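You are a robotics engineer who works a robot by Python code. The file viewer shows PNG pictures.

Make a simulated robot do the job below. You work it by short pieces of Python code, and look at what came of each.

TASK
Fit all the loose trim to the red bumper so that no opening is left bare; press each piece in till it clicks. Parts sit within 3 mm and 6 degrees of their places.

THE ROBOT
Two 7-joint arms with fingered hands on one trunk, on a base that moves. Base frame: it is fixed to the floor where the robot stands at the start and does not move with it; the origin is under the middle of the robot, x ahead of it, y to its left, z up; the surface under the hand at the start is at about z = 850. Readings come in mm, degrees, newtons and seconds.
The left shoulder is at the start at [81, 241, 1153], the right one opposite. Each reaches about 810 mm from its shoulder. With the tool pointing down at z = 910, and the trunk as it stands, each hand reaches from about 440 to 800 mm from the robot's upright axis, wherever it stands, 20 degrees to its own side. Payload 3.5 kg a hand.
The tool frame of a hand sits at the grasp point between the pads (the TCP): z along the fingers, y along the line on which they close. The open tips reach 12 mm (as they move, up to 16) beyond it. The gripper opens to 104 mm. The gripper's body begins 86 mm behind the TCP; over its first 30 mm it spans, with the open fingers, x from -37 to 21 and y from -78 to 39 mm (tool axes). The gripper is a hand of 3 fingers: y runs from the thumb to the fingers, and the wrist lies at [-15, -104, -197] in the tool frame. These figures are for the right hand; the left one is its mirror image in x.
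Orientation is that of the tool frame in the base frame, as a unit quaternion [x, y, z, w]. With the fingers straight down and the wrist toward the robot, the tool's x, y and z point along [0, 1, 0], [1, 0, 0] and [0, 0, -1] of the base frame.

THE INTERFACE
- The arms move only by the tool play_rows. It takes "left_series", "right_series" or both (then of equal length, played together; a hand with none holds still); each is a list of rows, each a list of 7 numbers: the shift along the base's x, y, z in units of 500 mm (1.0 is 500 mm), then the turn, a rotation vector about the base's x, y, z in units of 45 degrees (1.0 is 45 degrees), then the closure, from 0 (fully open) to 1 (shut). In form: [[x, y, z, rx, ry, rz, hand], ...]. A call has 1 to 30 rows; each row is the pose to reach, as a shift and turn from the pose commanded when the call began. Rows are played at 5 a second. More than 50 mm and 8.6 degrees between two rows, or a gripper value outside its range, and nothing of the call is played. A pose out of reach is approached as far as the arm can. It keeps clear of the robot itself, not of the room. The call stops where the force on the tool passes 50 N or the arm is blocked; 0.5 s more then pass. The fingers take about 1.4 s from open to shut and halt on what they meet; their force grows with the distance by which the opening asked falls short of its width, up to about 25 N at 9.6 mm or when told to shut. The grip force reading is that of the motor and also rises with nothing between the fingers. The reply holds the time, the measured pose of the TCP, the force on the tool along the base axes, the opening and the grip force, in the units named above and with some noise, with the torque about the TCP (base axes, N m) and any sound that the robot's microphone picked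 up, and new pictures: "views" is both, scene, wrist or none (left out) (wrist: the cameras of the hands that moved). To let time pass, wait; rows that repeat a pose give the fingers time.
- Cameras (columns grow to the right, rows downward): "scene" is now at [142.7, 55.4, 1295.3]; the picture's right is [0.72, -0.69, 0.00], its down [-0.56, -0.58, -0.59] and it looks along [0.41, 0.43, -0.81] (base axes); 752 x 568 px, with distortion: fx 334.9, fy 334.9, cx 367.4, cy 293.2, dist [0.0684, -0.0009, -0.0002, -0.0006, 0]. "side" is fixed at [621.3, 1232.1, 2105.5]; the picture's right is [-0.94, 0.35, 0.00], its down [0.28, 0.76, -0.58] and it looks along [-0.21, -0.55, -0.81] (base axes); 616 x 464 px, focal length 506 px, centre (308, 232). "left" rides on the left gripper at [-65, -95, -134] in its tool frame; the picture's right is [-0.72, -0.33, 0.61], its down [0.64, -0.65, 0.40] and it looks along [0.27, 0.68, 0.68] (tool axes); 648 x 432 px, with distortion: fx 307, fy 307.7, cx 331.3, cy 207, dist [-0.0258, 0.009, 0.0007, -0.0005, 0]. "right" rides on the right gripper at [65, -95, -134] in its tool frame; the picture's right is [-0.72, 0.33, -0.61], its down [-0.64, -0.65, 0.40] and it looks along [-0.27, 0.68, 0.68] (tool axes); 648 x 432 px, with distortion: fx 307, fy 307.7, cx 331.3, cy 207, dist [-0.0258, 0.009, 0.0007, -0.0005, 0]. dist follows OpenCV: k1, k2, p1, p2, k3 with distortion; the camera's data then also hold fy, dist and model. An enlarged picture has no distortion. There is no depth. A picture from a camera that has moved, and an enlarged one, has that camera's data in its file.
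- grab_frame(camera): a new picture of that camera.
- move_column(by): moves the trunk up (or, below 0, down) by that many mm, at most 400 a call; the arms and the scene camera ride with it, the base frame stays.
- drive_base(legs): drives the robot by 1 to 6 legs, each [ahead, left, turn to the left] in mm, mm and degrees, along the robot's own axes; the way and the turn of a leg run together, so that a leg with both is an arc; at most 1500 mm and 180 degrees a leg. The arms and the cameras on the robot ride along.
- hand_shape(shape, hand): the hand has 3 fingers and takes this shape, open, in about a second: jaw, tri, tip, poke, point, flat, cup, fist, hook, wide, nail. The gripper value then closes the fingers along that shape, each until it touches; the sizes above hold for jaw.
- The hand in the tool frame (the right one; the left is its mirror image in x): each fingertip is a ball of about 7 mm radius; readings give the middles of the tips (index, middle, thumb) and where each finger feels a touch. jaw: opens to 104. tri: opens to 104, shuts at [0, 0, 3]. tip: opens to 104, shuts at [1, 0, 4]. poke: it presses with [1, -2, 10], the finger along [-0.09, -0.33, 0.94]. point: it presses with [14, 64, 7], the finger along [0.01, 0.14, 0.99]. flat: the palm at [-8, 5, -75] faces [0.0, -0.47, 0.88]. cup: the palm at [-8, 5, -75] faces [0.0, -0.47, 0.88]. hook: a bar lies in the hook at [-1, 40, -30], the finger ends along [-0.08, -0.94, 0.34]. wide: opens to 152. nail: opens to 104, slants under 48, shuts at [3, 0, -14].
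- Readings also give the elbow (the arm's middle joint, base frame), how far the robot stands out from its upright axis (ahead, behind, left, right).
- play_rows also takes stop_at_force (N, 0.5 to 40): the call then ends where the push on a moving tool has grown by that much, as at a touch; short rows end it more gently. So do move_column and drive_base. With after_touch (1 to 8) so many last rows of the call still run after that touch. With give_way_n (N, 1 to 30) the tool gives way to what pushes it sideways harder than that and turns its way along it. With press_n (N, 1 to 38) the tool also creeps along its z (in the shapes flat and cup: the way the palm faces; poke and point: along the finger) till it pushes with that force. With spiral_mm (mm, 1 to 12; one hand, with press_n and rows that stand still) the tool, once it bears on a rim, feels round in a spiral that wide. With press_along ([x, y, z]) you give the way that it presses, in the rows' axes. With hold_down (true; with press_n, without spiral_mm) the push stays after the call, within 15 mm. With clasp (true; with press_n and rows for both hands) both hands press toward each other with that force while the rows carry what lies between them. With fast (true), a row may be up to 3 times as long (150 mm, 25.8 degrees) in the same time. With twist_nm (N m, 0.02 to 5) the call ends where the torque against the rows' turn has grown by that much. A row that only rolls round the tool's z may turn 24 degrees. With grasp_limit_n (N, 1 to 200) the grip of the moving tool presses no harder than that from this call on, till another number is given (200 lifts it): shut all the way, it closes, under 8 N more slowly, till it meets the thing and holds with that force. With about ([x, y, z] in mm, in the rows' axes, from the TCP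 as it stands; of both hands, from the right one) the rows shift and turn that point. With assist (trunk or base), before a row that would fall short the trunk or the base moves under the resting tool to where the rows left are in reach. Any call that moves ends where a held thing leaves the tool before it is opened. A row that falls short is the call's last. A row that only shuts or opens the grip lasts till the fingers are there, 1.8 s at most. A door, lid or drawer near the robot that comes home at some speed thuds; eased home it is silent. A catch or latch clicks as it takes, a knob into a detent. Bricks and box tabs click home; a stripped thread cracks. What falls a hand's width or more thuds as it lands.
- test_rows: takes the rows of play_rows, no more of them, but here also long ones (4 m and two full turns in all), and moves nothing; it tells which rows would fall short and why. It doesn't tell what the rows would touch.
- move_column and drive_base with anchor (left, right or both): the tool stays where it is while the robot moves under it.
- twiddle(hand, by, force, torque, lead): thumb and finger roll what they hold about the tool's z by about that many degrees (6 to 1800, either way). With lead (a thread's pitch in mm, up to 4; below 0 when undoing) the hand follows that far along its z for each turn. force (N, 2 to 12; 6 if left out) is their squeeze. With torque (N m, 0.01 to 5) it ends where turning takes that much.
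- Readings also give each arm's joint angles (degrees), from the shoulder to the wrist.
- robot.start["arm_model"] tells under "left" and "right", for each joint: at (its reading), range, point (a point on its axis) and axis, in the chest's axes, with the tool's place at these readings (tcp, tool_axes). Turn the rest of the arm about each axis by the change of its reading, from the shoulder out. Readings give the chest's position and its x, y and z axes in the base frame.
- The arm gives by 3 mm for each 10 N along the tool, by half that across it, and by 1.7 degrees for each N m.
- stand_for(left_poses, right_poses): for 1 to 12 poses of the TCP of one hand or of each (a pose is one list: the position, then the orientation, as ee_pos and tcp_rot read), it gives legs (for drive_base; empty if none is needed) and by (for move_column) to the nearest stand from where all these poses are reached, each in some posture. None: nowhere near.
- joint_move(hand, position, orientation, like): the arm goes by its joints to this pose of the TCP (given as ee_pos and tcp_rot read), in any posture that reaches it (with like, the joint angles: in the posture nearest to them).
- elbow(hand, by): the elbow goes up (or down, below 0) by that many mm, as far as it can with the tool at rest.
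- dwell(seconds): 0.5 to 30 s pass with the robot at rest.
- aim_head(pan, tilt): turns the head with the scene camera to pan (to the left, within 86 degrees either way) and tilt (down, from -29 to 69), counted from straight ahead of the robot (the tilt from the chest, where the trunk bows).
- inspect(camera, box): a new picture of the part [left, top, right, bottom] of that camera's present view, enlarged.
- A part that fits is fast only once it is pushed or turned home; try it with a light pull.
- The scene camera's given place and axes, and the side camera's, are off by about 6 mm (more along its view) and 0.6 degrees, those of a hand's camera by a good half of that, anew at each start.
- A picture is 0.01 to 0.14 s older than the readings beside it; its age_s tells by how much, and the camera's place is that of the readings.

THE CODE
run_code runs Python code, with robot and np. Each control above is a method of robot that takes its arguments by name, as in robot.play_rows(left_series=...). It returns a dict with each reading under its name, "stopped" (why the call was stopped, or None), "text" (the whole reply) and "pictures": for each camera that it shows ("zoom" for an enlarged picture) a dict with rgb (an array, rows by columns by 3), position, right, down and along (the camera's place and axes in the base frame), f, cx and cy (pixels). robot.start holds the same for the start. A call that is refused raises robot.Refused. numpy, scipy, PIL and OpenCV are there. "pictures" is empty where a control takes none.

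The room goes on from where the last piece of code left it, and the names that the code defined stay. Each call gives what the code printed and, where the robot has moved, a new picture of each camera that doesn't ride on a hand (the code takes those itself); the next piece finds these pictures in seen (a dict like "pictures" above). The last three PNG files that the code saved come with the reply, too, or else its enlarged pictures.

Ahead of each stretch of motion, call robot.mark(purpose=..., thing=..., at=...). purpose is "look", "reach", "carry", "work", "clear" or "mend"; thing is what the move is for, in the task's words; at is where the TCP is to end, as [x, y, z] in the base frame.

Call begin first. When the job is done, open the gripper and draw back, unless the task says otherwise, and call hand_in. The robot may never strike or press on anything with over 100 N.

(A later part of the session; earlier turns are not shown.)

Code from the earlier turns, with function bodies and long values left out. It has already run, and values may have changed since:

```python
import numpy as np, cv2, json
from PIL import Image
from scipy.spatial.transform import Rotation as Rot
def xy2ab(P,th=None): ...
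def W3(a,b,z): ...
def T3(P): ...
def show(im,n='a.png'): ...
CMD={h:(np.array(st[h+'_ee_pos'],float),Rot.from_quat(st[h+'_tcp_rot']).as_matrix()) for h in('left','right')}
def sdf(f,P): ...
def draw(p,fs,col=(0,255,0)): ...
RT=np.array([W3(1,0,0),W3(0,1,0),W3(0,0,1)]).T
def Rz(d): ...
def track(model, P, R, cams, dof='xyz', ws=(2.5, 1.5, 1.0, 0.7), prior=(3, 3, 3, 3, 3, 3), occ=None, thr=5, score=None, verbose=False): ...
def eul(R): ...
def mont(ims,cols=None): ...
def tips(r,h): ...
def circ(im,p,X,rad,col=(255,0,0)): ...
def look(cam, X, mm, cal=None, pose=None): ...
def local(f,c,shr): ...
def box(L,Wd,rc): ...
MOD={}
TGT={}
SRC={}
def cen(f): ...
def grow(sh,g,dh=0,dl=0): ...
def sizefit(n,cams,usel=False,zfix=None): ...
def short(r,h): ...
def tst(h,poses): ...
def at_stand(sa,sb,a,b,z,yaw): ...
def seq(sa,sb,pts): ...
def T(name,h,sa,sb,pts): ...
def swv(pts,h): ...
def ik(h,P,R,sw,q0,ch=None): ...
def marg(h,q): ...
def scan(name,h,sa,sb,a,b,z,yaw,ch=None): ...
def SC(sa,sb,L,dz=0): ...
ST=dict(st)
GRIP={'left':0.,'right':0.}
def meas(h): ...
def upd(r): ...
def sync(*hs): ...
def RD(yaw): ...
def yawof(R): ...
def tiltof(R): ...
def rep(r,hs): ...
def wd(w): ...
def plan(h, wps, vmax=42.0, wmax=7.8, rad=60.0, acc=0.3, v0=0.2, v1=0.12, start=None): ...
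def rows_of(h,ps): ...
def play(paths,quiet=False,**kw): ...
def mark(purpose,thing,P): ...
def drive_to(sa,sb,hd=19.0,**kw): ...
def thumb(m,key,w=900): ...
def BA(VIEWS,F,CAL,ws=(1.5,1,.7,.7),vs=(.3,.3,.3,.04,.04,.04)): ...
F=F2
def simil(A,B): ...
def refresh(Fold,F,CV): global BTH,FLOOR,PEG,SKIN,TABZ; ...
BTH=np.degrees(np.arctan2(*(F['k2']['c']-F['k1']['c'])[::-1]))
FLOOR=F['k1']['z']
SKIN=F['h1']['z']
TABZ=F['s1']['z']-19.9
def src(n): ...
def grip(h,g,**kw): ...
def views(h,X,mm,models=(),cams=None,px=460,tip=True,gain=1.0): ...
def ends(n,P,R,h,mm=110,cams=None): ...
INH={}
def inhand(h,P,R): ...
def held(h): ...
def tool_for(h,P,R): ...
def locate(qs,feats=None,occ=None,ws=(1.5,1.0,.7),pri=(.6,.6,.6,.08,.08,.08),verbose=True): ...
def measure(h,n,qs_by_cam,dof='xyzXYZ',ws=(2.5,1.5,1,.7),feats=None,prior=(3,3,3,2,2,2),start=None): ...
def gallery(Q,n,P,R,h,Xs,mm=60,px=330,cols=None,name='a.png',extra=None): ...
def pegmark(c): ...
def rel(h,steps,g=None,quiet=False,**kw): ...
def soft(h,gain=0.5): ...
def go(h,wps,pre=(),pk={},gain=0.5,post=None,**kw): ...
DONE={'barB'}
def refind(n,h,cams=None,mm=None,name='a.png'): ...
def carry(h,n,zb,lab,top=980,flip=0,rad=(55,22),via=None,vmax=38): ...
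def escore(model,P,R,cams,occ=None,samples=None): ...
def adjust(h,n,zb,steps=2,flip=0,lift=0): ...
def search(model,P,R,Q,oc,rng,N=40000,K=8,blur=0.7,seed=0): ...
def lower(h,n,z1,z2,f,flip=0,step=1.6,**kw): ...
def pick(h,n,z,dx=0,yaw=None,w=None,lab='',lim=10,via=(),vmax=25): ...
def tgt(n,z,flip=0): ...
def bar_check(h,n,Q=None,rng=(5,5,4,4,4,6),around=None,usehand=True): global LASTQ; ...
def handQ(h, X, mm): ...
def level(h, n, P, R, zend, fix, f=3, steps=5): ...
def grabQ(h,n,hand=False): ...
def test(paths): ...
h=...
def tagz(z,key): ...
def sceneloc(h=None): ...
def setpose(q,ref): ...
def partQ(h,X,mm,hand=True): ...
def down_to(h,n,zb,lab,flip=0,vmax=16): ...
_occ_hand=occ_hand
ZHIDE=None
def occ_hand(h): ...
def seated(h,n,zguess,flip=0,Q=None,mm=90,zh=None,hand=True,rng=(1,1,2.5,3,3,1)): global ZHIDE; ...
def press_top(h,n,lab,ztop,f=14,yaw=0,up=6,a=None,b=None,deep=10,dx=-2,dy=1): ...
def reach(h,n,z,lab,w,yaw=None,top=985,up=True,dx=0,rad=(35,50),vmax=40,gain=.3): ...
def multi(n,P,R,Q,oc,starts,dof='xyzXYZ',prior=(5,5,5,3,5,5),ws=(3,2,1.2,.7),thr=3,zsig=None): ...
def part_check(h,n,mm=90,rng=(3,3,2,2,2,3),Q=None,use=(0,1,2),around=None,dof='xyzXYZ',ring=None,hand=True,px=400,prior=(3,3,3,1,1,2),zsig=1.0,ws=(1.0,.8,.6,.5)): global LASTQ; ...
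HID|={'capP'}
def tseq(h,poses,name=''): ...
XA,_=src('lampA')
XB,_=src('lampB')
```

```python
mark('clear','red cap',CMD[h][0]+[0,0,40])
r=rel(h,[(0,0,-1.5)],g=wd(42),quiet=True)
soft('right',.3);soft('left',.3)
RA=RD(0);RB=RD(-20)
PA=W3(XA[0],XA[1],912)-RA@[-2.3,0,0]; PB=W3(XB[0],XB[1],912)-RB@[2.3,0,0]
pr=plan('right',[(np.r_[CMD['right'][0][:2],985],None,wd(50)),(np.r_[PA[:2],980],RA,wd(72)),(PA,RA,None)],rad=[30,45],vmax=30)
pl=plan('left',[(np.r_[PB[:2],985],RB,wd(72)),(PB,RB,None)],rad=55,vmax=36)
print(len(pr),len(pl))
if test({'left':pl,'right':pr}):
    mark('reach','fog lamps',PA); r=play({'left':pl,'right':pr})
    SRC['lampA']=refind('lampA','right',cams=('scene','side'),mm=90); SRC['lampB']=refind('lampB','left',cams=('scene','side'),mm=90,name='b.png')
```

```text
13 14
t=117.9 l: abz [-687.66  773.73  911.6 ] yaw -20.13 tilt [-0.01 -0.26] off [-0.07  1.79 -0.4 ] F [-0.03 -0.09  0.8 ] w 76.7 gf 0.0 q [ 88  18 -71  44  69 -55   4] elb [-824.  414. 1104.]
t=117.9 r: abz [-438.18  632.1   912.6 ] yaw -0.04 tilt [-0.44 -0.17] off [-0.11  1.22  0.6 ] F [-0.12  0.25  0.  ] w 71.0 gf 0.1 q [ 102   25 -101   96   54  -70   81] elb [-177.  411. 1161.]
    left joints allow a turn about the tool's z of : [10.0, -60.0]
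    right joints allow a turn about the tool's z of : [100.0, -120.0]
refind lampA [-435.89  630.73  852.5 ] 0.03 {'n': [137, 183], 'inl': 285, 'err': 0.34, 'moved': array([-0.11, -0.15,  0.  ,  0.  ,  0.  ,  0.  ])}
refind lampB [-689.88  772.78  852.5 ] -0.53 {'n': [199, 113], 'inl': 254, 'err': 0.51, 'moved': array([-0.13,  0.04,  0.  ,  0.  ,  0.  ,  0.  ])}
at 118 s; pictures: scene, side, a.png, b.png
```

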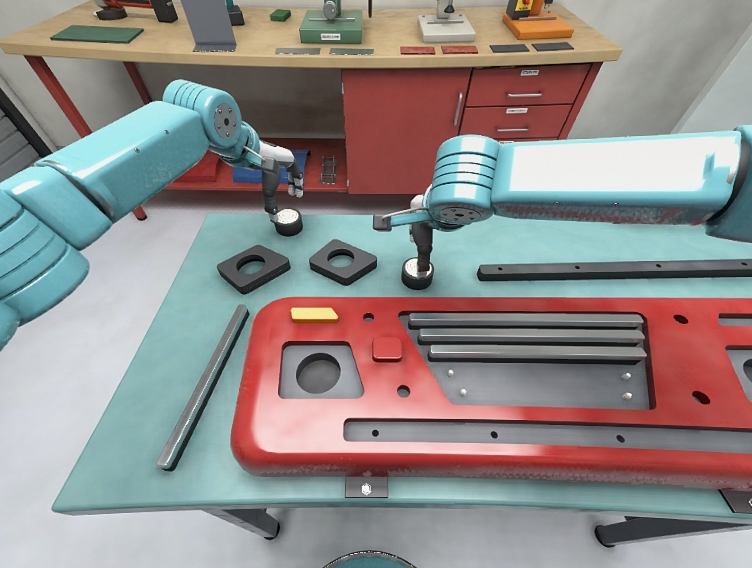

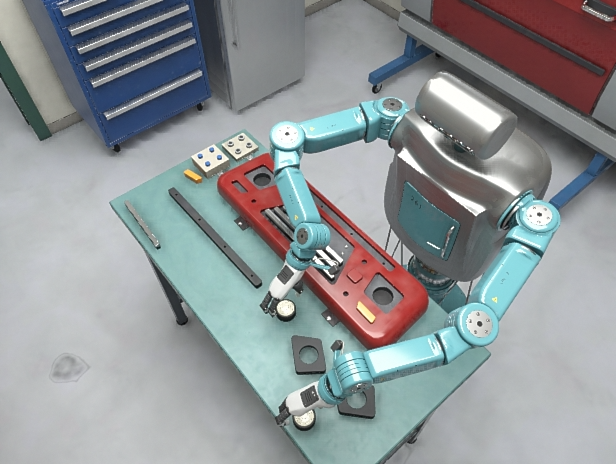

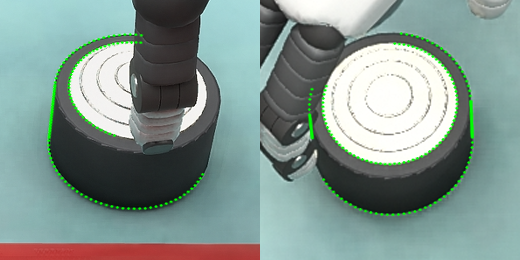

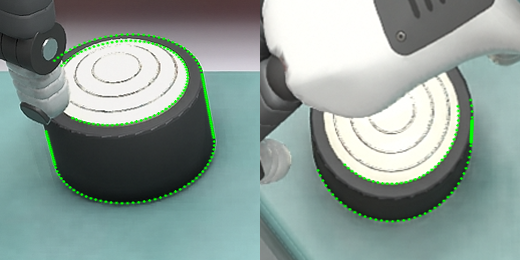

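```python
for n in('lampA','lampB'): MOD[n][0]['z1']=30.3; MOD[n][1]['z1']=30.3; MOD[n][0]['r']=27.75
soft('right',.5);soft('left',.5)
PA[2]=PB[2]=881.7
mark('reach','fog lamps',PA)
r=play({'right':plan('right',[(PA,RA,None)],vmax=14,v0=.3,v1=.2),'left':plan('left',[(PB,RB,None)],vmax=14,v0=.3,v1=.2)},quiet=True); print(r['stopped'])
r=upd(robot.play_rows(left_series=[[0,0,0,0,0,0,1.]],right_series=[[0,0,0,0,0,0,1.]],grasp_limit_n=12)); GRIP.update(left=1.,right=1.); rep(r,['left','right']); print(ST['left_fingertips'],ST['right_fingertips'])
for hh,n,dx in(('right','lampA',-2.3),('left','lampB',2.3)):
    Pt,Rt=CMD[hh]; INH[hh]=(np.array([dx,-.6,881.7-TABZ]),Rt.T@RT)
TGT['lampA'][2]=TGT['lampB'][2]=892.5
if min(ST['left_grip_width'],ST['right_grip_width'])>45:
    PA2,RA2=tool_for('right',W3(*TGT['lampA'][:2],918),RT@Rz(0)); PB2,RB2=tool_for('left',W3(*TGT['lampB'][:2],918),RT@Rz(-68))
    pr=plan('right',[(np.r_[PA[:2],998],None),(np.r_[PA2[:2],995],RA2),(PA2,RA2)],rad=[50,35],vmax=38)
    pl=plan('left',[(np.r_[PB[:2],998],None),(np.r_[PB2[:2],995],RB2),(PB2,RB2)],rad=[50,35],vmax=36)
    print(len(pr),len(pl))
    if test({'left':pl,'right':pr}):
        mark('carry','fog lamps',PA2); r=play({'left':pl,'right':pr})
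```

```text
None
t=122.1 l: abz [-689.02  774.1   881.5 ] yaw -20.30 tilt [0.11 0.31] off [-1.43  2.15 -0.2 ] F [ 0.28 -0.1   0.4 ] w 59.1 gf 11.8 q [ 85  17 -71  42  68 -52   3] elb [-821.  412. 1094.]
t=122.1 r: abz [-438.51  630.83  882.5 ] yaw -0.04 tilt [ 0.13 -0.19] off [-0.44 -0.04  0.8 ] F [ 0.03 -0.22  0.  ] w 47.7 gf 11.9 q [  98   24 -102   95   50  -69   83] elb [-178.  413. 1141.]
    left_mean force : [0.16, 0.09, -0.02]
    left_touch : [[-4.7, 17.2, 3.1], [10.3, 18.2, 3.7], [0.7, -37.3, 4.2]]
    right_mean force : [-0.14, 0.2, 0.03]
    right_touch : [[5.0, 25.9, 3.8], [-10.8, 25.6, 3.4], [-1.2, -28.1, 3.3]]
    left joints allow a turn about the tool's z of : [10.0, -60.0]
    right joints allow a turn about the tool's z of : [100.0, -120.0]
[[-5.8, 22.4, 2.8], [11.6, 23.0, 2.9], [-0.2, -41.7, 4.4]] [[6.1, 29.8, 3.9], [-12.4, 31.0, 3.9], [-0.2, -34.4, 3.1]]
19 18
t=126.3 l: abz [-584.82  411.73  946.  ] yaw -87.91 tilt [-0.23  0.03] off [ 0.2 -0.3 -1.2] F [ 0.19 -0.07 -1.  ] w 57.1 gf 12.0 q [ 80  45 -69 128  88 -67  -9] elb [-951.  344. 1082.]
t=126.3 r: abz [-45.47 417.76 946.5 ] yaw -0.04 tilt [ 0.13 -0.19] off [-1.32 -0.57 -0.7 ] F [ 0.47 -0.16 -1.  ] w 47.6 gf 12.0 q [ 113  113 -101  128   76  -58   18] elb [  13.   37. 1126.]
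    left_touch : [[-5.0, 17.4, 3.5], [10.9, 18.3, 3.3], [1.2, -36.8, 4.5]]
    right_touch : [[5.4, 25.3, 3.6], [-11.0, 25.3, 4.9], [-1.0, -28.7, 3.2]]
    left joints allow a turn about the tool's z of : [190.0, -50.0]
    right joints allow a turn about the tool's z of : [140.0, -190.0]
at 126 s; pictures: scene, side
```

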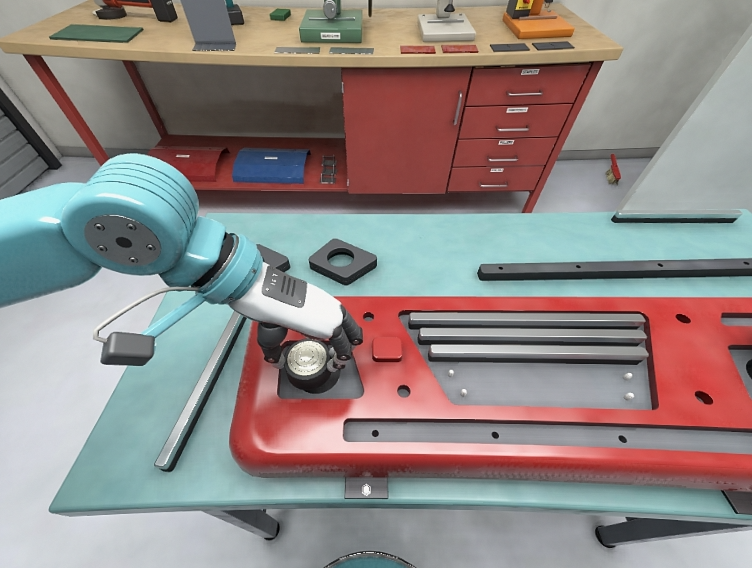

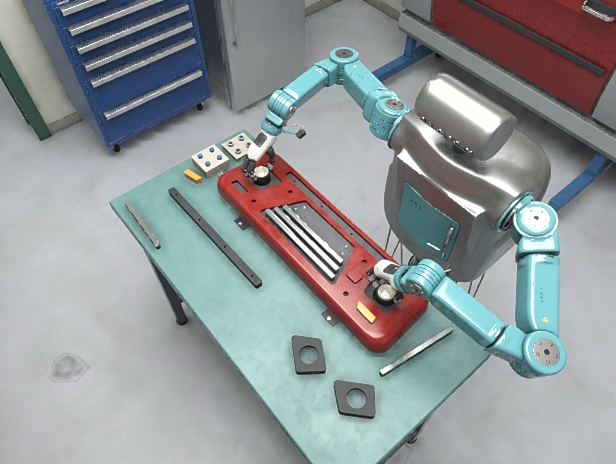

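```python
h='left'; INH[h]=(np.array([2.5,-9.6,29.2]),INH[h][1])
def skin_hide(pk,zs=None):
    f=F[pk]
    def o(Q,C):
        t=(SKIN-Q[:,2])/(C[2]-Q[:,2]); X=xy2ab(Q+(C-Q)*t[:,None]); return (t>1e-4)&(sdf(f,X)>-0.7)&(np.abs(Q[:,2]-FLOOR)>1e-6)
    return o
EXTRA=None
def occ_hand(h):
    o=_occ_hand(h); z=ZHIDE; e=EXTRA
    def f(Q,C):
        m=o(Q,C)
        if z is not None: m=m|((Q[:,2]<z)&(np.abs(Q[:,2]-SKIN)>1e-6)&(np.abs(Q[:,2]-FLOOR)>1e-6))
        if e is not None: m=m|e(Q,C)
        return m
    return f
EXTRA=skin_hide('bezL')
P,R=part_check(h,'lampB',mm=100,ring=['k1'],dof='xyzXY',rng=(4,4,2,3,3,0),prior=(3,3,3,2,2,2))
```

```text
locate S [ 0.19  0.32  0.28  0.03 -0.    0.01] n 653 inl 645
  locate L [-0.12 -0.02  0.52  0.    0.07  0.08] n 256 inl 251
lampB rot [ -1.53  -0.06 -67.91] off target [-9.69  0.67 25.01] [153, 141, 133] 415 0.2 in hand [  3.75 -10.42  28.48]
at 126 s; pictures: a.png
```

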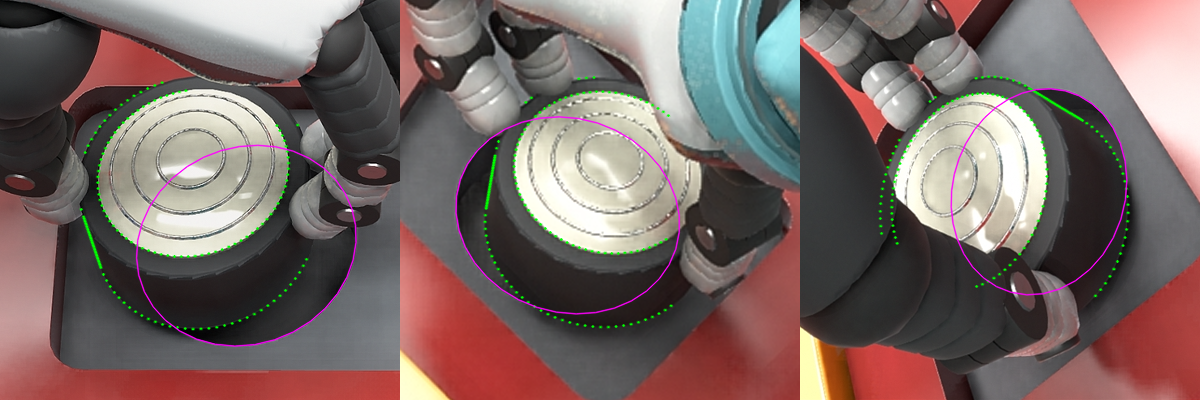

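```python
fl=eul(R)[2]-BTH
ps=adjust(h,'lampB',914.6,steps=4,flip=fl); mark('carry','fog lamp',ps[-1][0]); r=play({h:ps})
P,R=part_check(h,'lampB',mm=100,ring=['k1'],dof='xyzXY',rng=(2,2,1.5,2,2,0),prior=(3,3,3,2,2,2))
```

```text
t=127.6 l: abz [-576.44  410.86  944.  ] yaw -87.91 tilt [ 0.62 -1.25] off [-0.62  0.11  0.7 ] F [-0.35 -0.09 -1.6 ] w 50.0 gf 12.2 q [ 79  44 -69 128  86 -66  -8] elb [-948.  345. 1079.]
    left_touch : [[-4.0, 15.9, 2.3], [10.5, 16.9, 2.9], [1.0, -37.5, 2.6]]
    right_touch : [[4.8, 24.7, 4.1], [-10.9, 25.6, 4.4], [-1.7, -28.0, 2.9]]
    left joints allow a turn about the tool's z of : [190.0, -50.0]
  locate S [0.19 0.39 0.29 0.02 0.   0.  ] n 635 inl 632
  locate L [-0.35 -0.15 -0.26 -0.    0.04  0.04] n 280 inl 277
lampB rot [ -1.03  -0.31 -67.9 ] off target [-0.27  0.19 23.41] [142, 126, 122] 383 0.21 in hand [  3.71 -10.01  27.91]
at 128 s; pictures: scene, side, a.png
```

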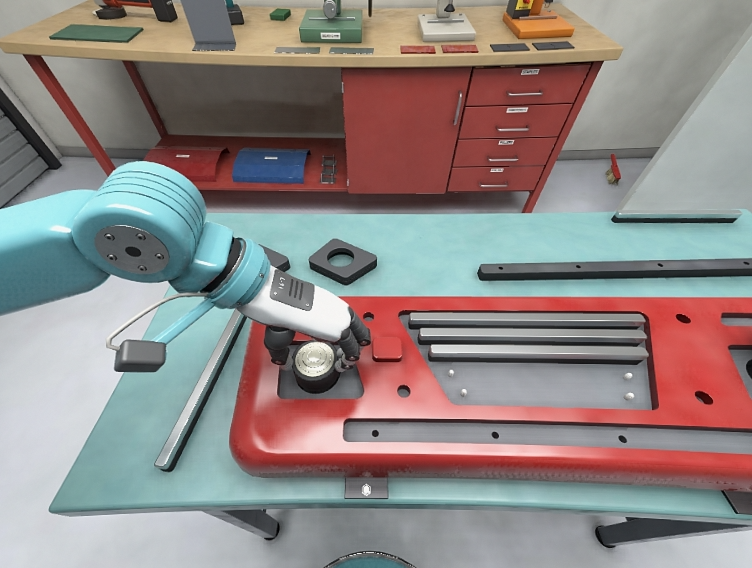

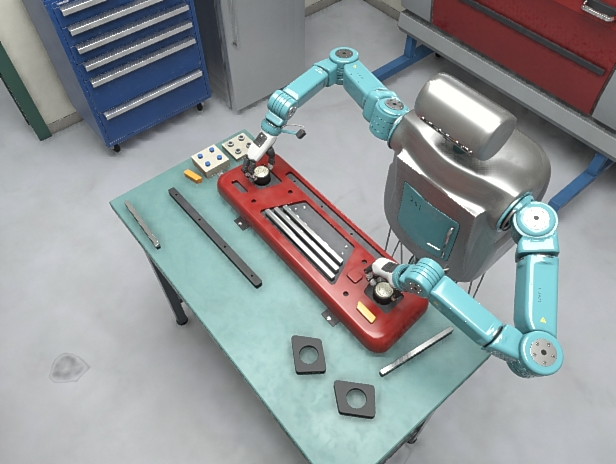

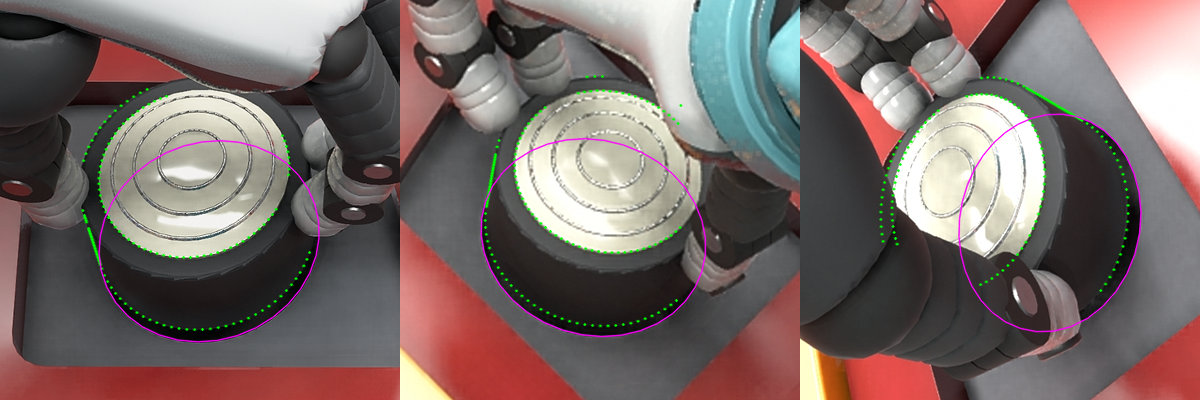

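```python
mark('work','fog lamp',CMD[h][0]-[0,0,17])
r=rel(h,[(.2,-.1,-z) for z in np.r_[1.5,3,4.5,6.5,9,11.5,14,16,17]],stop_at_force=5); print('bottom',held(h)[0][2],T3(tips(ST,h)))
h='right'; EXTRA=skin_hide('bezR'); INH[h]=(np.array([-2.5,-1.9,29.5]),INH[h][1])
P,R=part_check(h,'lampA',mm=100,ring=['k2'],dof='xyzXY',rng=(4,4,2,3,3,0),prior=(3,3,3,2,2,2),use=(1,2))
```

```text
STOPPED: stopped in row 7 (left hand): the force on the tool changed by as much as was asked; the commanded pose now lies on the row's line, as far along as the tool got
t=129.5 l: abz [-576.22  411.2   936.3 ] yaw -87.92 tilt [ 0.76 -1.16] off [0. 0. 0.] F [-1.2  -0.11 -0.4 ] w 57.6 gf 12.0 q [ 78  44 -70 128  85 -65  -9] elb [-949.  346. 1073.]
    left_touch : [[-3.6, 15.4, 2.6], [11.2, 16.6, 2.4], [0.7, -38.5, 4.2]]
    right_touch : [[5.1, 24.6, 4.8], [-10.2, 25.8, 4.7], [-0.3, -27.8, 2.8]]
    left joints allow a turn about the tool's z of : [190.0, -50.0]
    stopped in row 7 (left hand) : the force on the tool changed by as much as was asked; the commanded pose now lies on the row's line, as far along as the tool got
bottom 908.2356454280499 [[-556.5   407.26  933.44]
 [-554.2   423.24  934.3 ]
 [-619.6   409.57  931.4 ]]
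  locate S [ 0.13  0.38  0.18  0.03 -0.    0.  ] n 702 inl 686
  locate R [ 0.14  0.22 -0.44 -0.12  0.12 -0.09] n 382 inl 358
lampA rot [ 0.22  0.66 -0.03] off target [ 0.25 -0.23 25.69] [164, 126] 287 0.12 in hand [-3.87 -0.35 28.13]
at 129 s; pictures: scene, side, a.png
```

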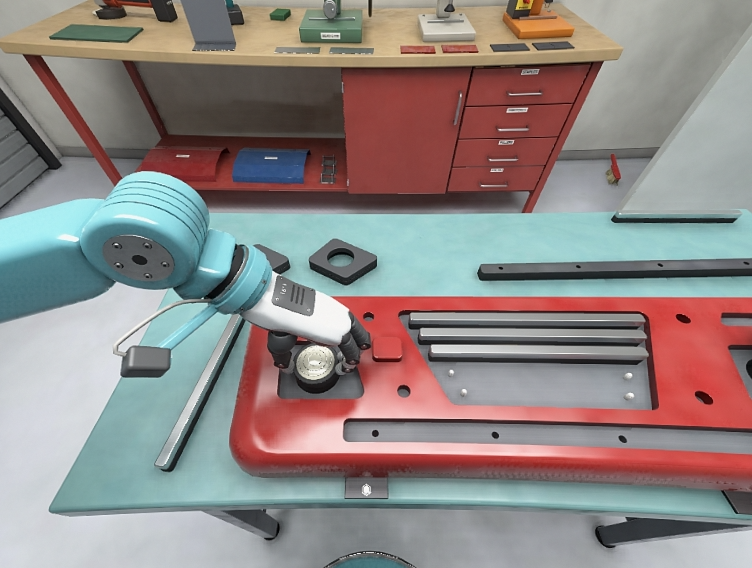

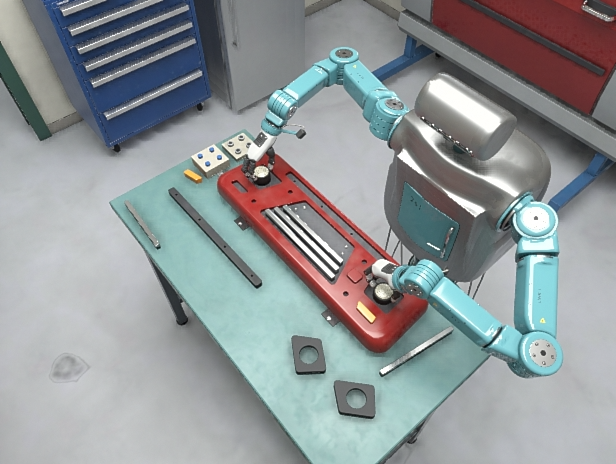

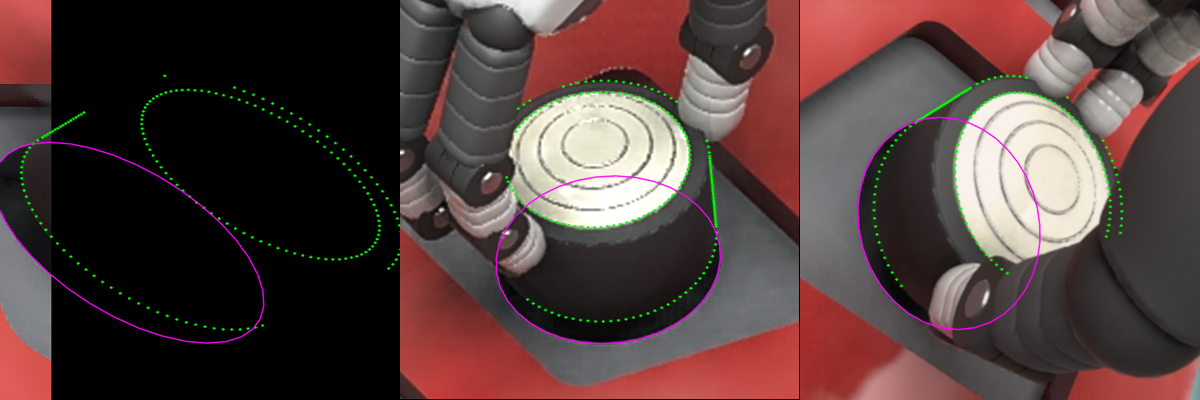

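```python
h='left'; EXTRA=skin_hide('bezL'); ZHIDE=FLOOR+.5
P,R=part_check(h,'lampB',mm=100,ring=['k1'],dof='xyzXY',rng=(2,2,3,5,5,0),prior=(3,3,3,3,3,2),zsig=3); ZHIDE=None; print(ST['left_fingertips'],RT.T@np.array(ST['left_moment']))
```

```text
locate S [ 0.12  0.36  0.19  0.02 -0.    0.  ] n 623 inl 619
  locate L [-0.75 -0.35  0.24  0.01  0.04  0.09] n 261 inl 256
lampB rot [  0.22  -0.63 -67.9 ] off target [ 0.19  0.1  15.58] [110, 101, 100] 298 0.2 in hand [ 3.19 -9.75 28.06]
[[-4.7, 19.5, 3.2], [11.2, 22.4, 2.6], [-0.1, -43.5, 4.0]] [-0.01  0.01 -0.01]
at 129 s; pictures: a.png
```

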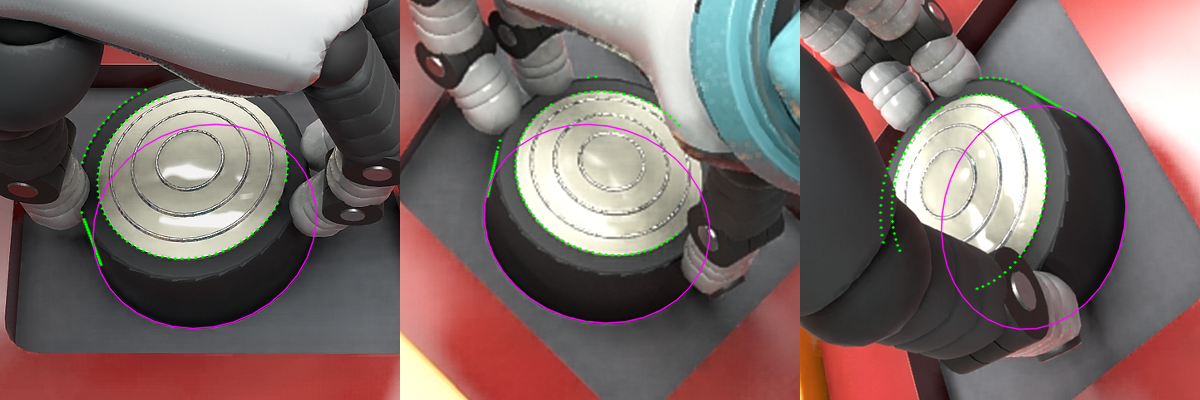

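```python
r=rel(h,[(0,0,-z) for z in np.r_[1.5,3,5,7,8.5]],stop_at_force=9); print('bottom',held(h)[0][2],T3(tips(ST,h)))
h='right'; mark('work','fog lamp',CMD[h][0]-[0,0,14])
r=rel(h,[(-.2,.2,-z) for z in np.r_[2,4,5.5,7,8.5,10,11.5,13]],stop_at_force=8); print('bottom',held(h)[0][2],T3(tips(ST,h)))
```

```text
t=130.9 l: abz [-575.56  410.66  928.2 ] yaw -87.91 tilt [ 0.62 -1.25] off [ 0.66 -0.54  0.4 ] F [-0.1  -0.28 -1.2 ] w 57.6 gf 12.2 q [ 77  44 -70 128  84 -64  -9] elb [-948.  342. 1072.]
    left_touch : [[-3.8, 15.9, 3.1], [11.3, 16.7, 2.8], [1.8, -38.2, 3.7]]
    right_touch : [[4.9, 24.9, 4.5], [-10.2, 26.0, 4.6], [0.7, -28.7, 2.8]]
    left joints allow a turn about the tool's z of : [190.0, -50.0]
bottom 899.960694547024 [[-555.84  406.7   925.39]
 [-553.53  422.69  926.21]
 [-618.93  409.02  923.23]]
t=132.8 r: abz [-43.19 418.25 934.4 ] yaw -0.04 tilt [ 0.13 -0.19] off [ 1.17 -0.29  0.2 ] F [-0.28  0.1  -1.4 ] w 46.7 gf 11.8 q [ 112  113 -103  128   74  -56   18] elb [  11.   37. 1129.]
    left_touch : [[-4.2, 16.4, 2.9], [11.2, 16.9, 3.9], [1.8, -38.3, 3.8]]
    right_touch : [[5.1, 24.7, 3.8], [-10.3, 26.2, 4.1], [0.1, -28.0, 2.6]]
    right joints allow a turn about the tool's z of : [130.0, -190.0]
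bottom 906.2866911030704 [[-49.25 448.06 930.55]
 [-32.55 448.35 930.6 ]
 [-43.7  384.45 931.52]]
at 133 s; pictures: scene, side
```

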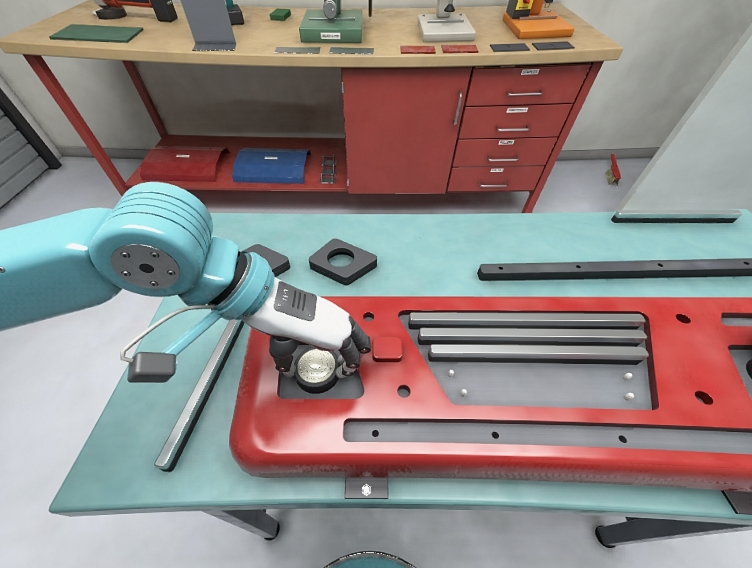

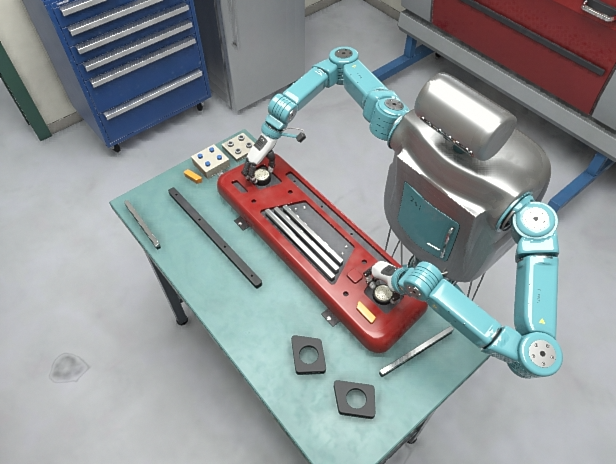

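```python
Pl,Rl=CMD['left'];Pr,Rr=CMD['right']; yl=Rl[:,1]
pl=[(Pl-yl*3.5,Rl,wd(46)),(Pl-yl*7,Rl,wd(52)),(Pl-yl*9.5,Rl,wd(58)),(Pl-yl*9.5+[0,0,1],Rl,wd(64)),(Pl-yl*9.5+[0,0,4],Rl,wd(64)),(Pl-yl*9.5+[0,0,11],Rl,wd(64)),(Pl-yl*9.5+[0,0,18],Rl,wd(64))]
pr=[(Pr,Rr,wd(46)),(Pr,Rr,wd(54)),(Pr+[0,0,.5],Rr,wd(60)),(Pr+[0,0,1.5],Rr,wd(61)),(Pr+[0,0,4],Rr,wd(62)),(Pr+[0,0,8],Rr,wd(62)),(Pr+[0,0,12],Rr,wd(62))]
mark('clear','fog lamps',pr[-1][0]); r=play({'left':pl,'right':pr})
h='left'; EXTRA=skin_hide('bezL'); P,R=seated(h,'lampB',894,zh=FLOOR,mm=100); im1=np.array(Image.open('a.png'))
h='right'; EXTRA=skin_hide('bezR'); P,R=seated(h,'lampA',894,zh=FLOOR,mm=100); im2=np.array(Image.open('a.png')); show(mont([im1,im2],1))
```

```text
t=134.7 l: abz [-586.37  411.21  944.7 ] yaw -88.03 tilt [ 0.7 -1.5] off [-0.66  0.35 -0.9 ] F [-0.51  0.07  0.7 ] w 70.2 gf 0.1 q [ 78  46 -68 129  88 -66 -10] elb [-956.  340. 1081.]
t=134.7 r: abz [-43.97 418.41 946.3 ] yaw -0.04 tilt [ 0.13 -0.19] off [ 0.38 -0.12  0.1 ] F [0.22 0.35 0.7 ] w 62.1 gf 0.1 q [ 112  113 -101  128   76  -58   18] elb [  13.   38. 1128.]
    left joints allow a turn about the tool's z of : [190.0, -40.0]
    right joints allow a turn about the tool's z of : [140.0, -190.0]
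  locate S [ 0.22  0.39  0.25  0.03 -0.01 -0.  ] n 671 inl 660
  locate L [-0.83 -0.11  0.76 -0.02 -0.01  0.07] n 270 inl 258
lampB rot [-0.1   0.04  0.36] off target [ 0.49 -0.12  1.67] [134, 158, 142] 403 0.21 in hand [ 2.37 -0.07 50.58]
  locate S [0.16 0.38 0.28 0.03 0.   0.  ] n 716 inl 693
  locate R [-0.66 -0.84 -2.52 -0.03  0.04 -0.15] n 403 inl 369
lampA rot [-0.09  0.03  0.36] off target [-0.41 -0.14  2.  ] [12, 137, 119] 264 0.18 in hand [-1.54 -0.94 51.81]
at 135 s; pictures: scene, side, a.png
```

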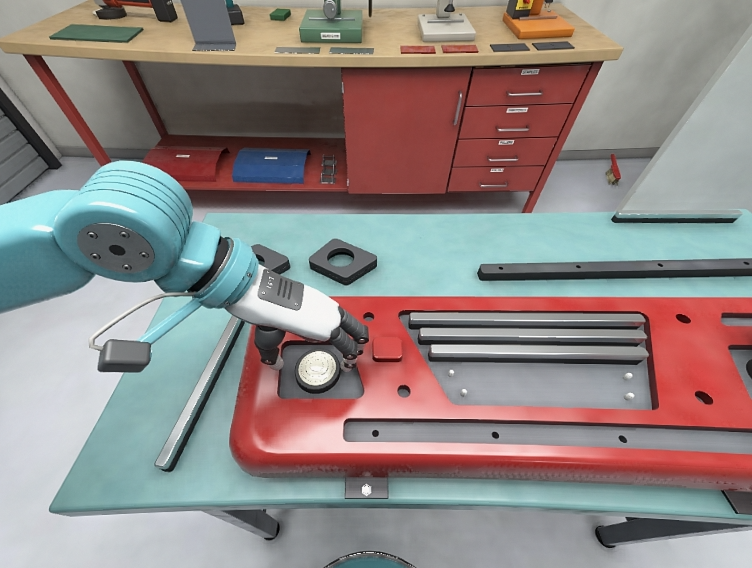

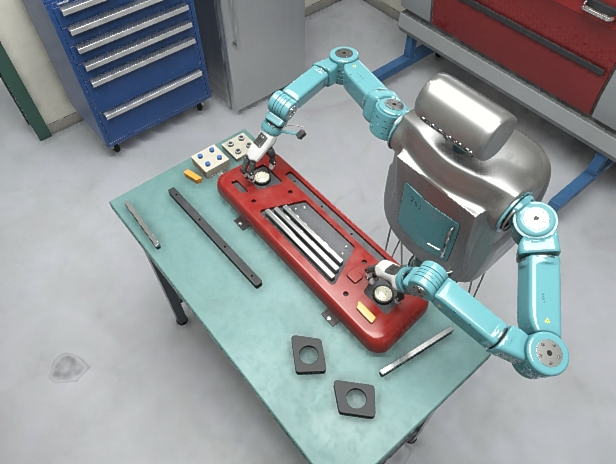

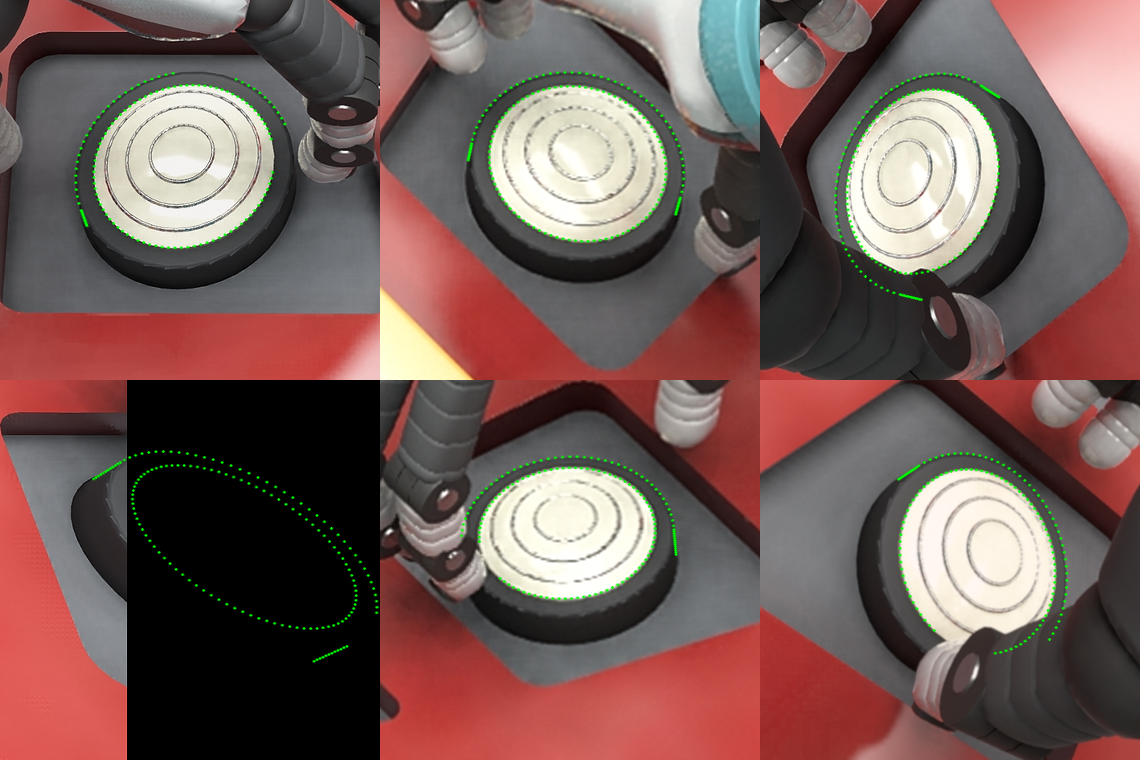

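```python
EXTRA=None
soft('left',.5);soft('right',.5)
Pl,Rl=CMD['left'];Pr,Rr=CMD['right']
Tl=W3(*TGT['lampB'][:2],943)-Rl@[2,1,0]; Tr=W3(*TGT['lampA'][:2],943)-Rr@[-2,1,0]
mark('work','fog lamps',Tl-[0,0,10])
r=play({'left':[(Pl+(Tl-Pl)*t,Rl,wd(64*(1-t))) for t in np.arange(1,6)/5],'right':[(Pr+(Tr-Pr)*t,Rr,wd(62*(1-t))) for t in np.arange(1,6)/5]},quiet=True)
r=rel('left',[(0,0,-z) for z in np.arange(2,20.1,2.)],stop_at_force=14)
mark('work','fog lamp',Tr-[0,0,10])
r=rel('right',[(0,0,-z) for z in np.arange(2,20.1,2.)],stop_at_force=14)
h='left'; EXTRA=skin_hide('bezL'); P,R=seated(h,'lampB',893,zh=FLOOR,mm=100,rng=(1,1,1.5,1,1,0)); im1=np.array(Image.open('a.png'))
h='right'; EXTRA=skin_hide('bezR'); P,R=seated(h,'lampA',893,zh=FLOOR,mm=100,rng=(1,1,1.5,1,1,0)); im2=np.array(Image.open('a.png')); show(cv2.resize(mont([im1,im2],1),None,fx=.7,fy=.7,interpolation=cv2.INTER_AREA)); EXTRA=None
```

```text
STOPPED: stopped in row 7 (left hand): the force on the tool changed by as much as was asked; the commanded pose now lies on the row's line, as far along as the tool got
t=141.5 l: abz [-586.44  413.77  938.7 ] yaw -88.03 tilt [ 0.7 -1.5] off [0. 0. 0.] F [-0.19  0.38  2.3 ] w 0.0 gf 12.1 q [ 77  46 -69 129  87 -65 -11] elb [-955.  338. 1075.]
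    left joints allow a turn about the tool's z of : [190.0, -40.0]
    heard : snap
    stopped in row 7 (left hand) : the force on the tool changed by as much as was asked; the commanded pose now lies on the row's line, as far along as the tool got
STOPPED: stopped in row 7 (right hand): the force on the tool changed by as much as was asked; the commanded pose now lies on the row's line, as far along as the tool got
t=143.4 r: abz [-44.1  418.67 938.  ] yaw -0.03 tilt [ 0.55 -0.17] off [0. 0. 0.] F [ 1.26 -0.33  2.4 ] w 0.0 gf 11.5 q [ 111  114 -102  128   75  -56   18] elb [  15.   38. 1129.]
    right joints allow a turn about the tool's z of : [140.0, -190.0]
    heard : snap
    stopped in row 7 (right hand) : the force on the tool changed by as much as was asked; the commanded pose now lies on the row's line, as far along as the tool got
  locate S [0.13 0.37 0.24 0.03 0.   0.  ] n 679 inl 677
  locate L [-1.86  0.4   0.5   0.05  0.03  0.04] n 307 inl 299
lampB rot [-0.62  0.33  0.36] off target [-0.13 -0.35  0.4 ] [72, 53, 85] 186 0.22 in hand [-0.2  -0.43 45.9 ]
  locate S [ 0.16  0.35  0.22  0.03 -0.   -0.  ] n 717 inl 707
  locate R [ 0.45  0.38 -1.68 -0.02  0.08 -0.  ] n 375 inl 357
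lampA rot [-0.16  0.72  0.36] off target [-0.6  -0.14  0.61] [10, 89, 82] 170 0.15 in hand [-1.51 -1.5  44.88]
at 148 s; pictures: scene, side, a.png
```

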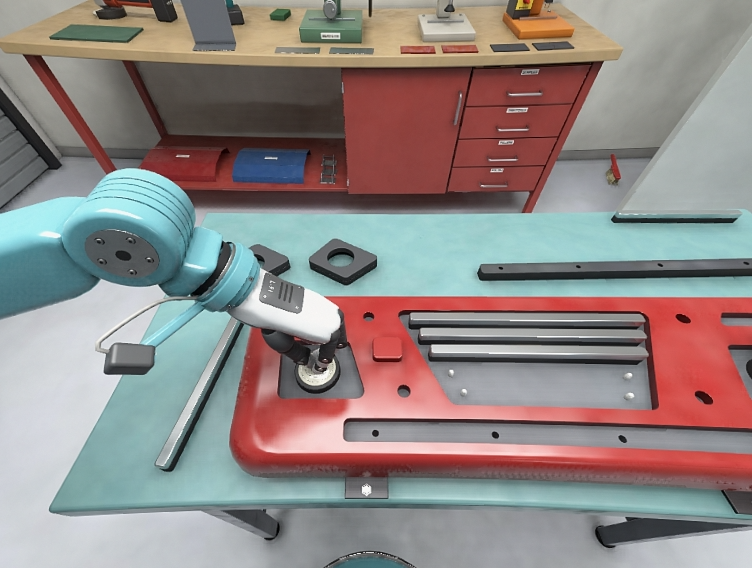

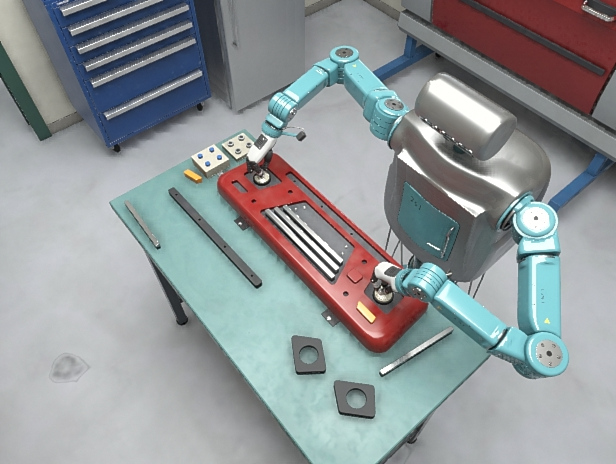

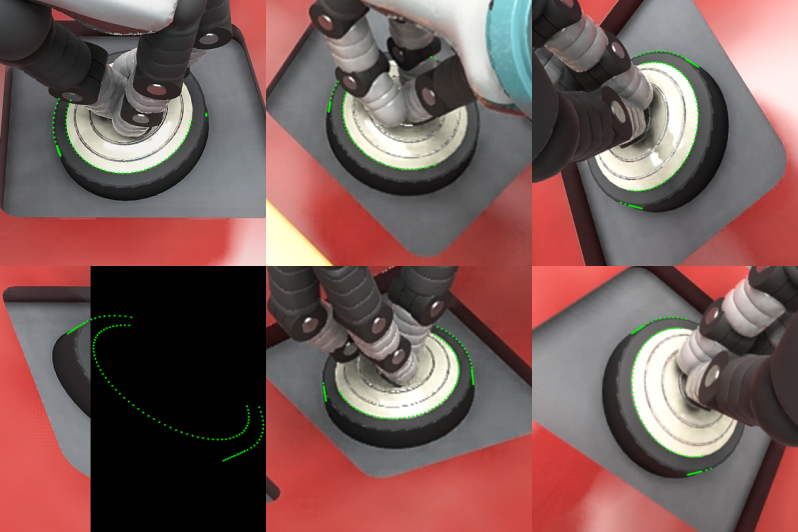

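```python
DONE|={'lampA','lampB'}; HID|={'k1','k2'}
sa,sb=xy2ab(np.array(ST['robot x, y, heading'][:2])); SA=(-340,-70); D_=W3(SA[0]-sa,SA[1]-sb,0)
X2,t2=src('bez2'); X1,t1=src('bez1'); y2=t2-180
Pend=W3(*TGT['bez2'][:2],990)-D_
seq_=[(W3(-42,418,990),RD(0)),(W3(-250,520,995),RD(-10)),(W3(X2[0],X2[1],980),RD(y2)),(W3(X2[0],X2[1],874),RD(y2)),(W3(X2[0],X2[1],990),RD(y2))]
P_=W3(X2[0],X2[1],990)
for t in np.arange(1,8)/7: seq_.append((P_+(Pend-P_)*t,RD(y2+(180.4-y2)*t)))
seq_.append((Pend-[0,0,57],RD(180.4)))
tseq('right',seq_,'bez2')
tseq('left',[(W3(-586,414,1000),RD(-88)),(W3(-750,560,1000),RD(-25)),(W3(X1[0],X1[1],1000)-D_,RD(t1)),(W3(X1[0],X1[1],874)-D_,RD(t1))],'bez1')
```

```text
bez2 ok
bez1 ok
at 150 s; pictures: scene, side
```

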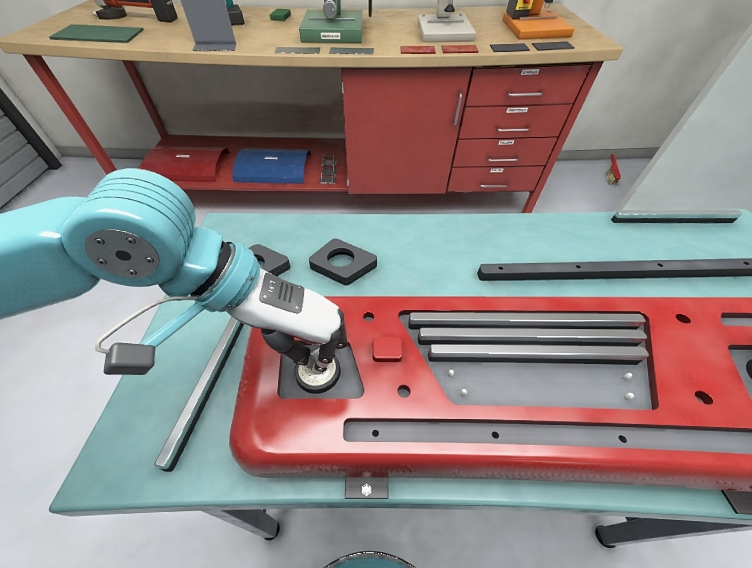

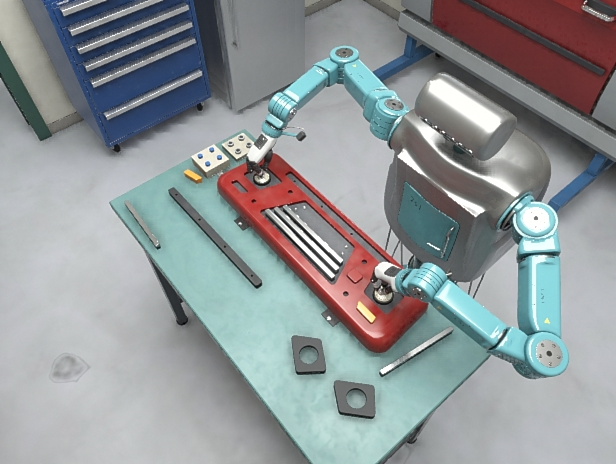

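```python
R2=RD(y2); P2=W3(X2[0],X2[1],905)-R2@[-2,0,0]
pr=plan('right',[(np.r_[CMD['right'][0][:2],995],None,None),(W3(-250,540,998),RD(-10),wd(50)),(np.r_[P2[:2],985],R2,wd(94)),(P2,R2,None)],rad=[35,100,50],vmax=38)
pl=plan('left',[(np.r_[CMD['left'][0][:2],995],RD(-80),None),(W3(X1[0],X1[1],1000)-D_,RD(t1),wd(94))],rad=40,vmax=38)
print(len(pr),len(pl))
if test({'left':pl,'right':pr}):
    mark('reach','bezel',P2); r=play({'left':pl,'right':pr})
```

```text
22 21
t=156.9 l: abz [-911.65  758.74 1000.3 ] yaw 42.76 tilt [-0.1   0.06] off [ 0.33 -1.28  0.3 ] F [-1.65 -0.17  0.  ] w 96.1 gf 0.1 q [ 96  30 -68  44  43 -80  54] elb [-882.  399. 1148.]
t=156.9 r: abz [-576.39  663.5   905.9 ] yaw -30.86 tilt [-0.7   0.23] off [ 0.17 -1.53  0.9 ] F [-0.57  0.2   0.  ] w 95.0 gf 0.0 q [ 96 -17 -97  42  56 -85  94] elb [-393.  405. 1133.]
    left joints allow a turn about the tool's z of : [60.0, -20.0]
    right joints allow a turn about the tool's z of : [0.0, -110.0]
at 157 s; pictures: scene, side
```

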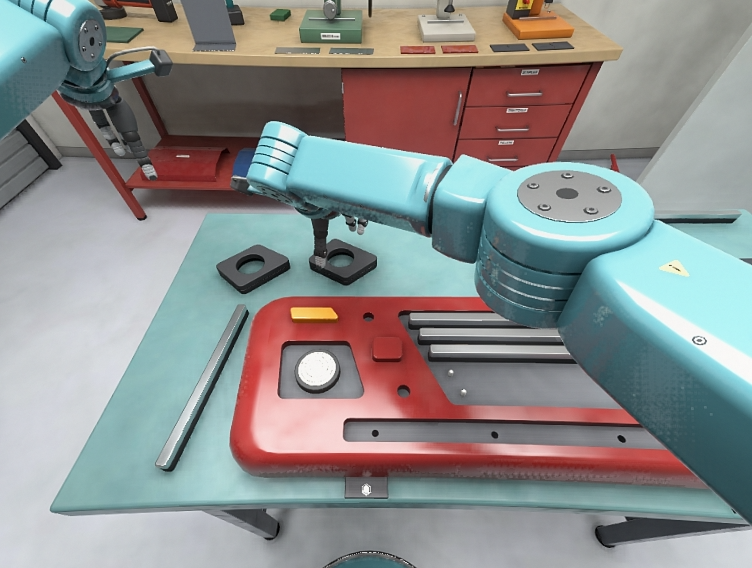

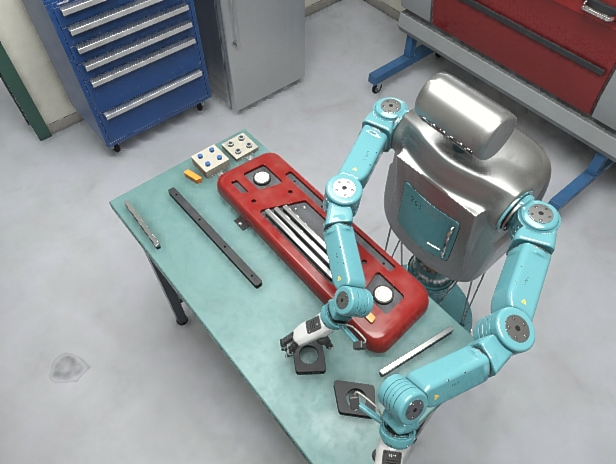

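```python
h='right'; SRC['bez2']=refind('bez2',h,cams=('scene','side'),mm=140); print(ST['right_fingertips'])
```

```text
refind bez2 [-574.8   663.96  852.5 ] 149.21 {'n': [239, 213], 'inl': 419, 'err': 0.3, 'moved': array([ 0.04, -0.04,  0.  ,  0.  ,  0.  ,  0.21])}
[[6.6, 53.6, 4.1], [-10.4, 54.2, 5.0], [0.2, -54.9, 3.0]]
at 157 s; pictures: a.png
```

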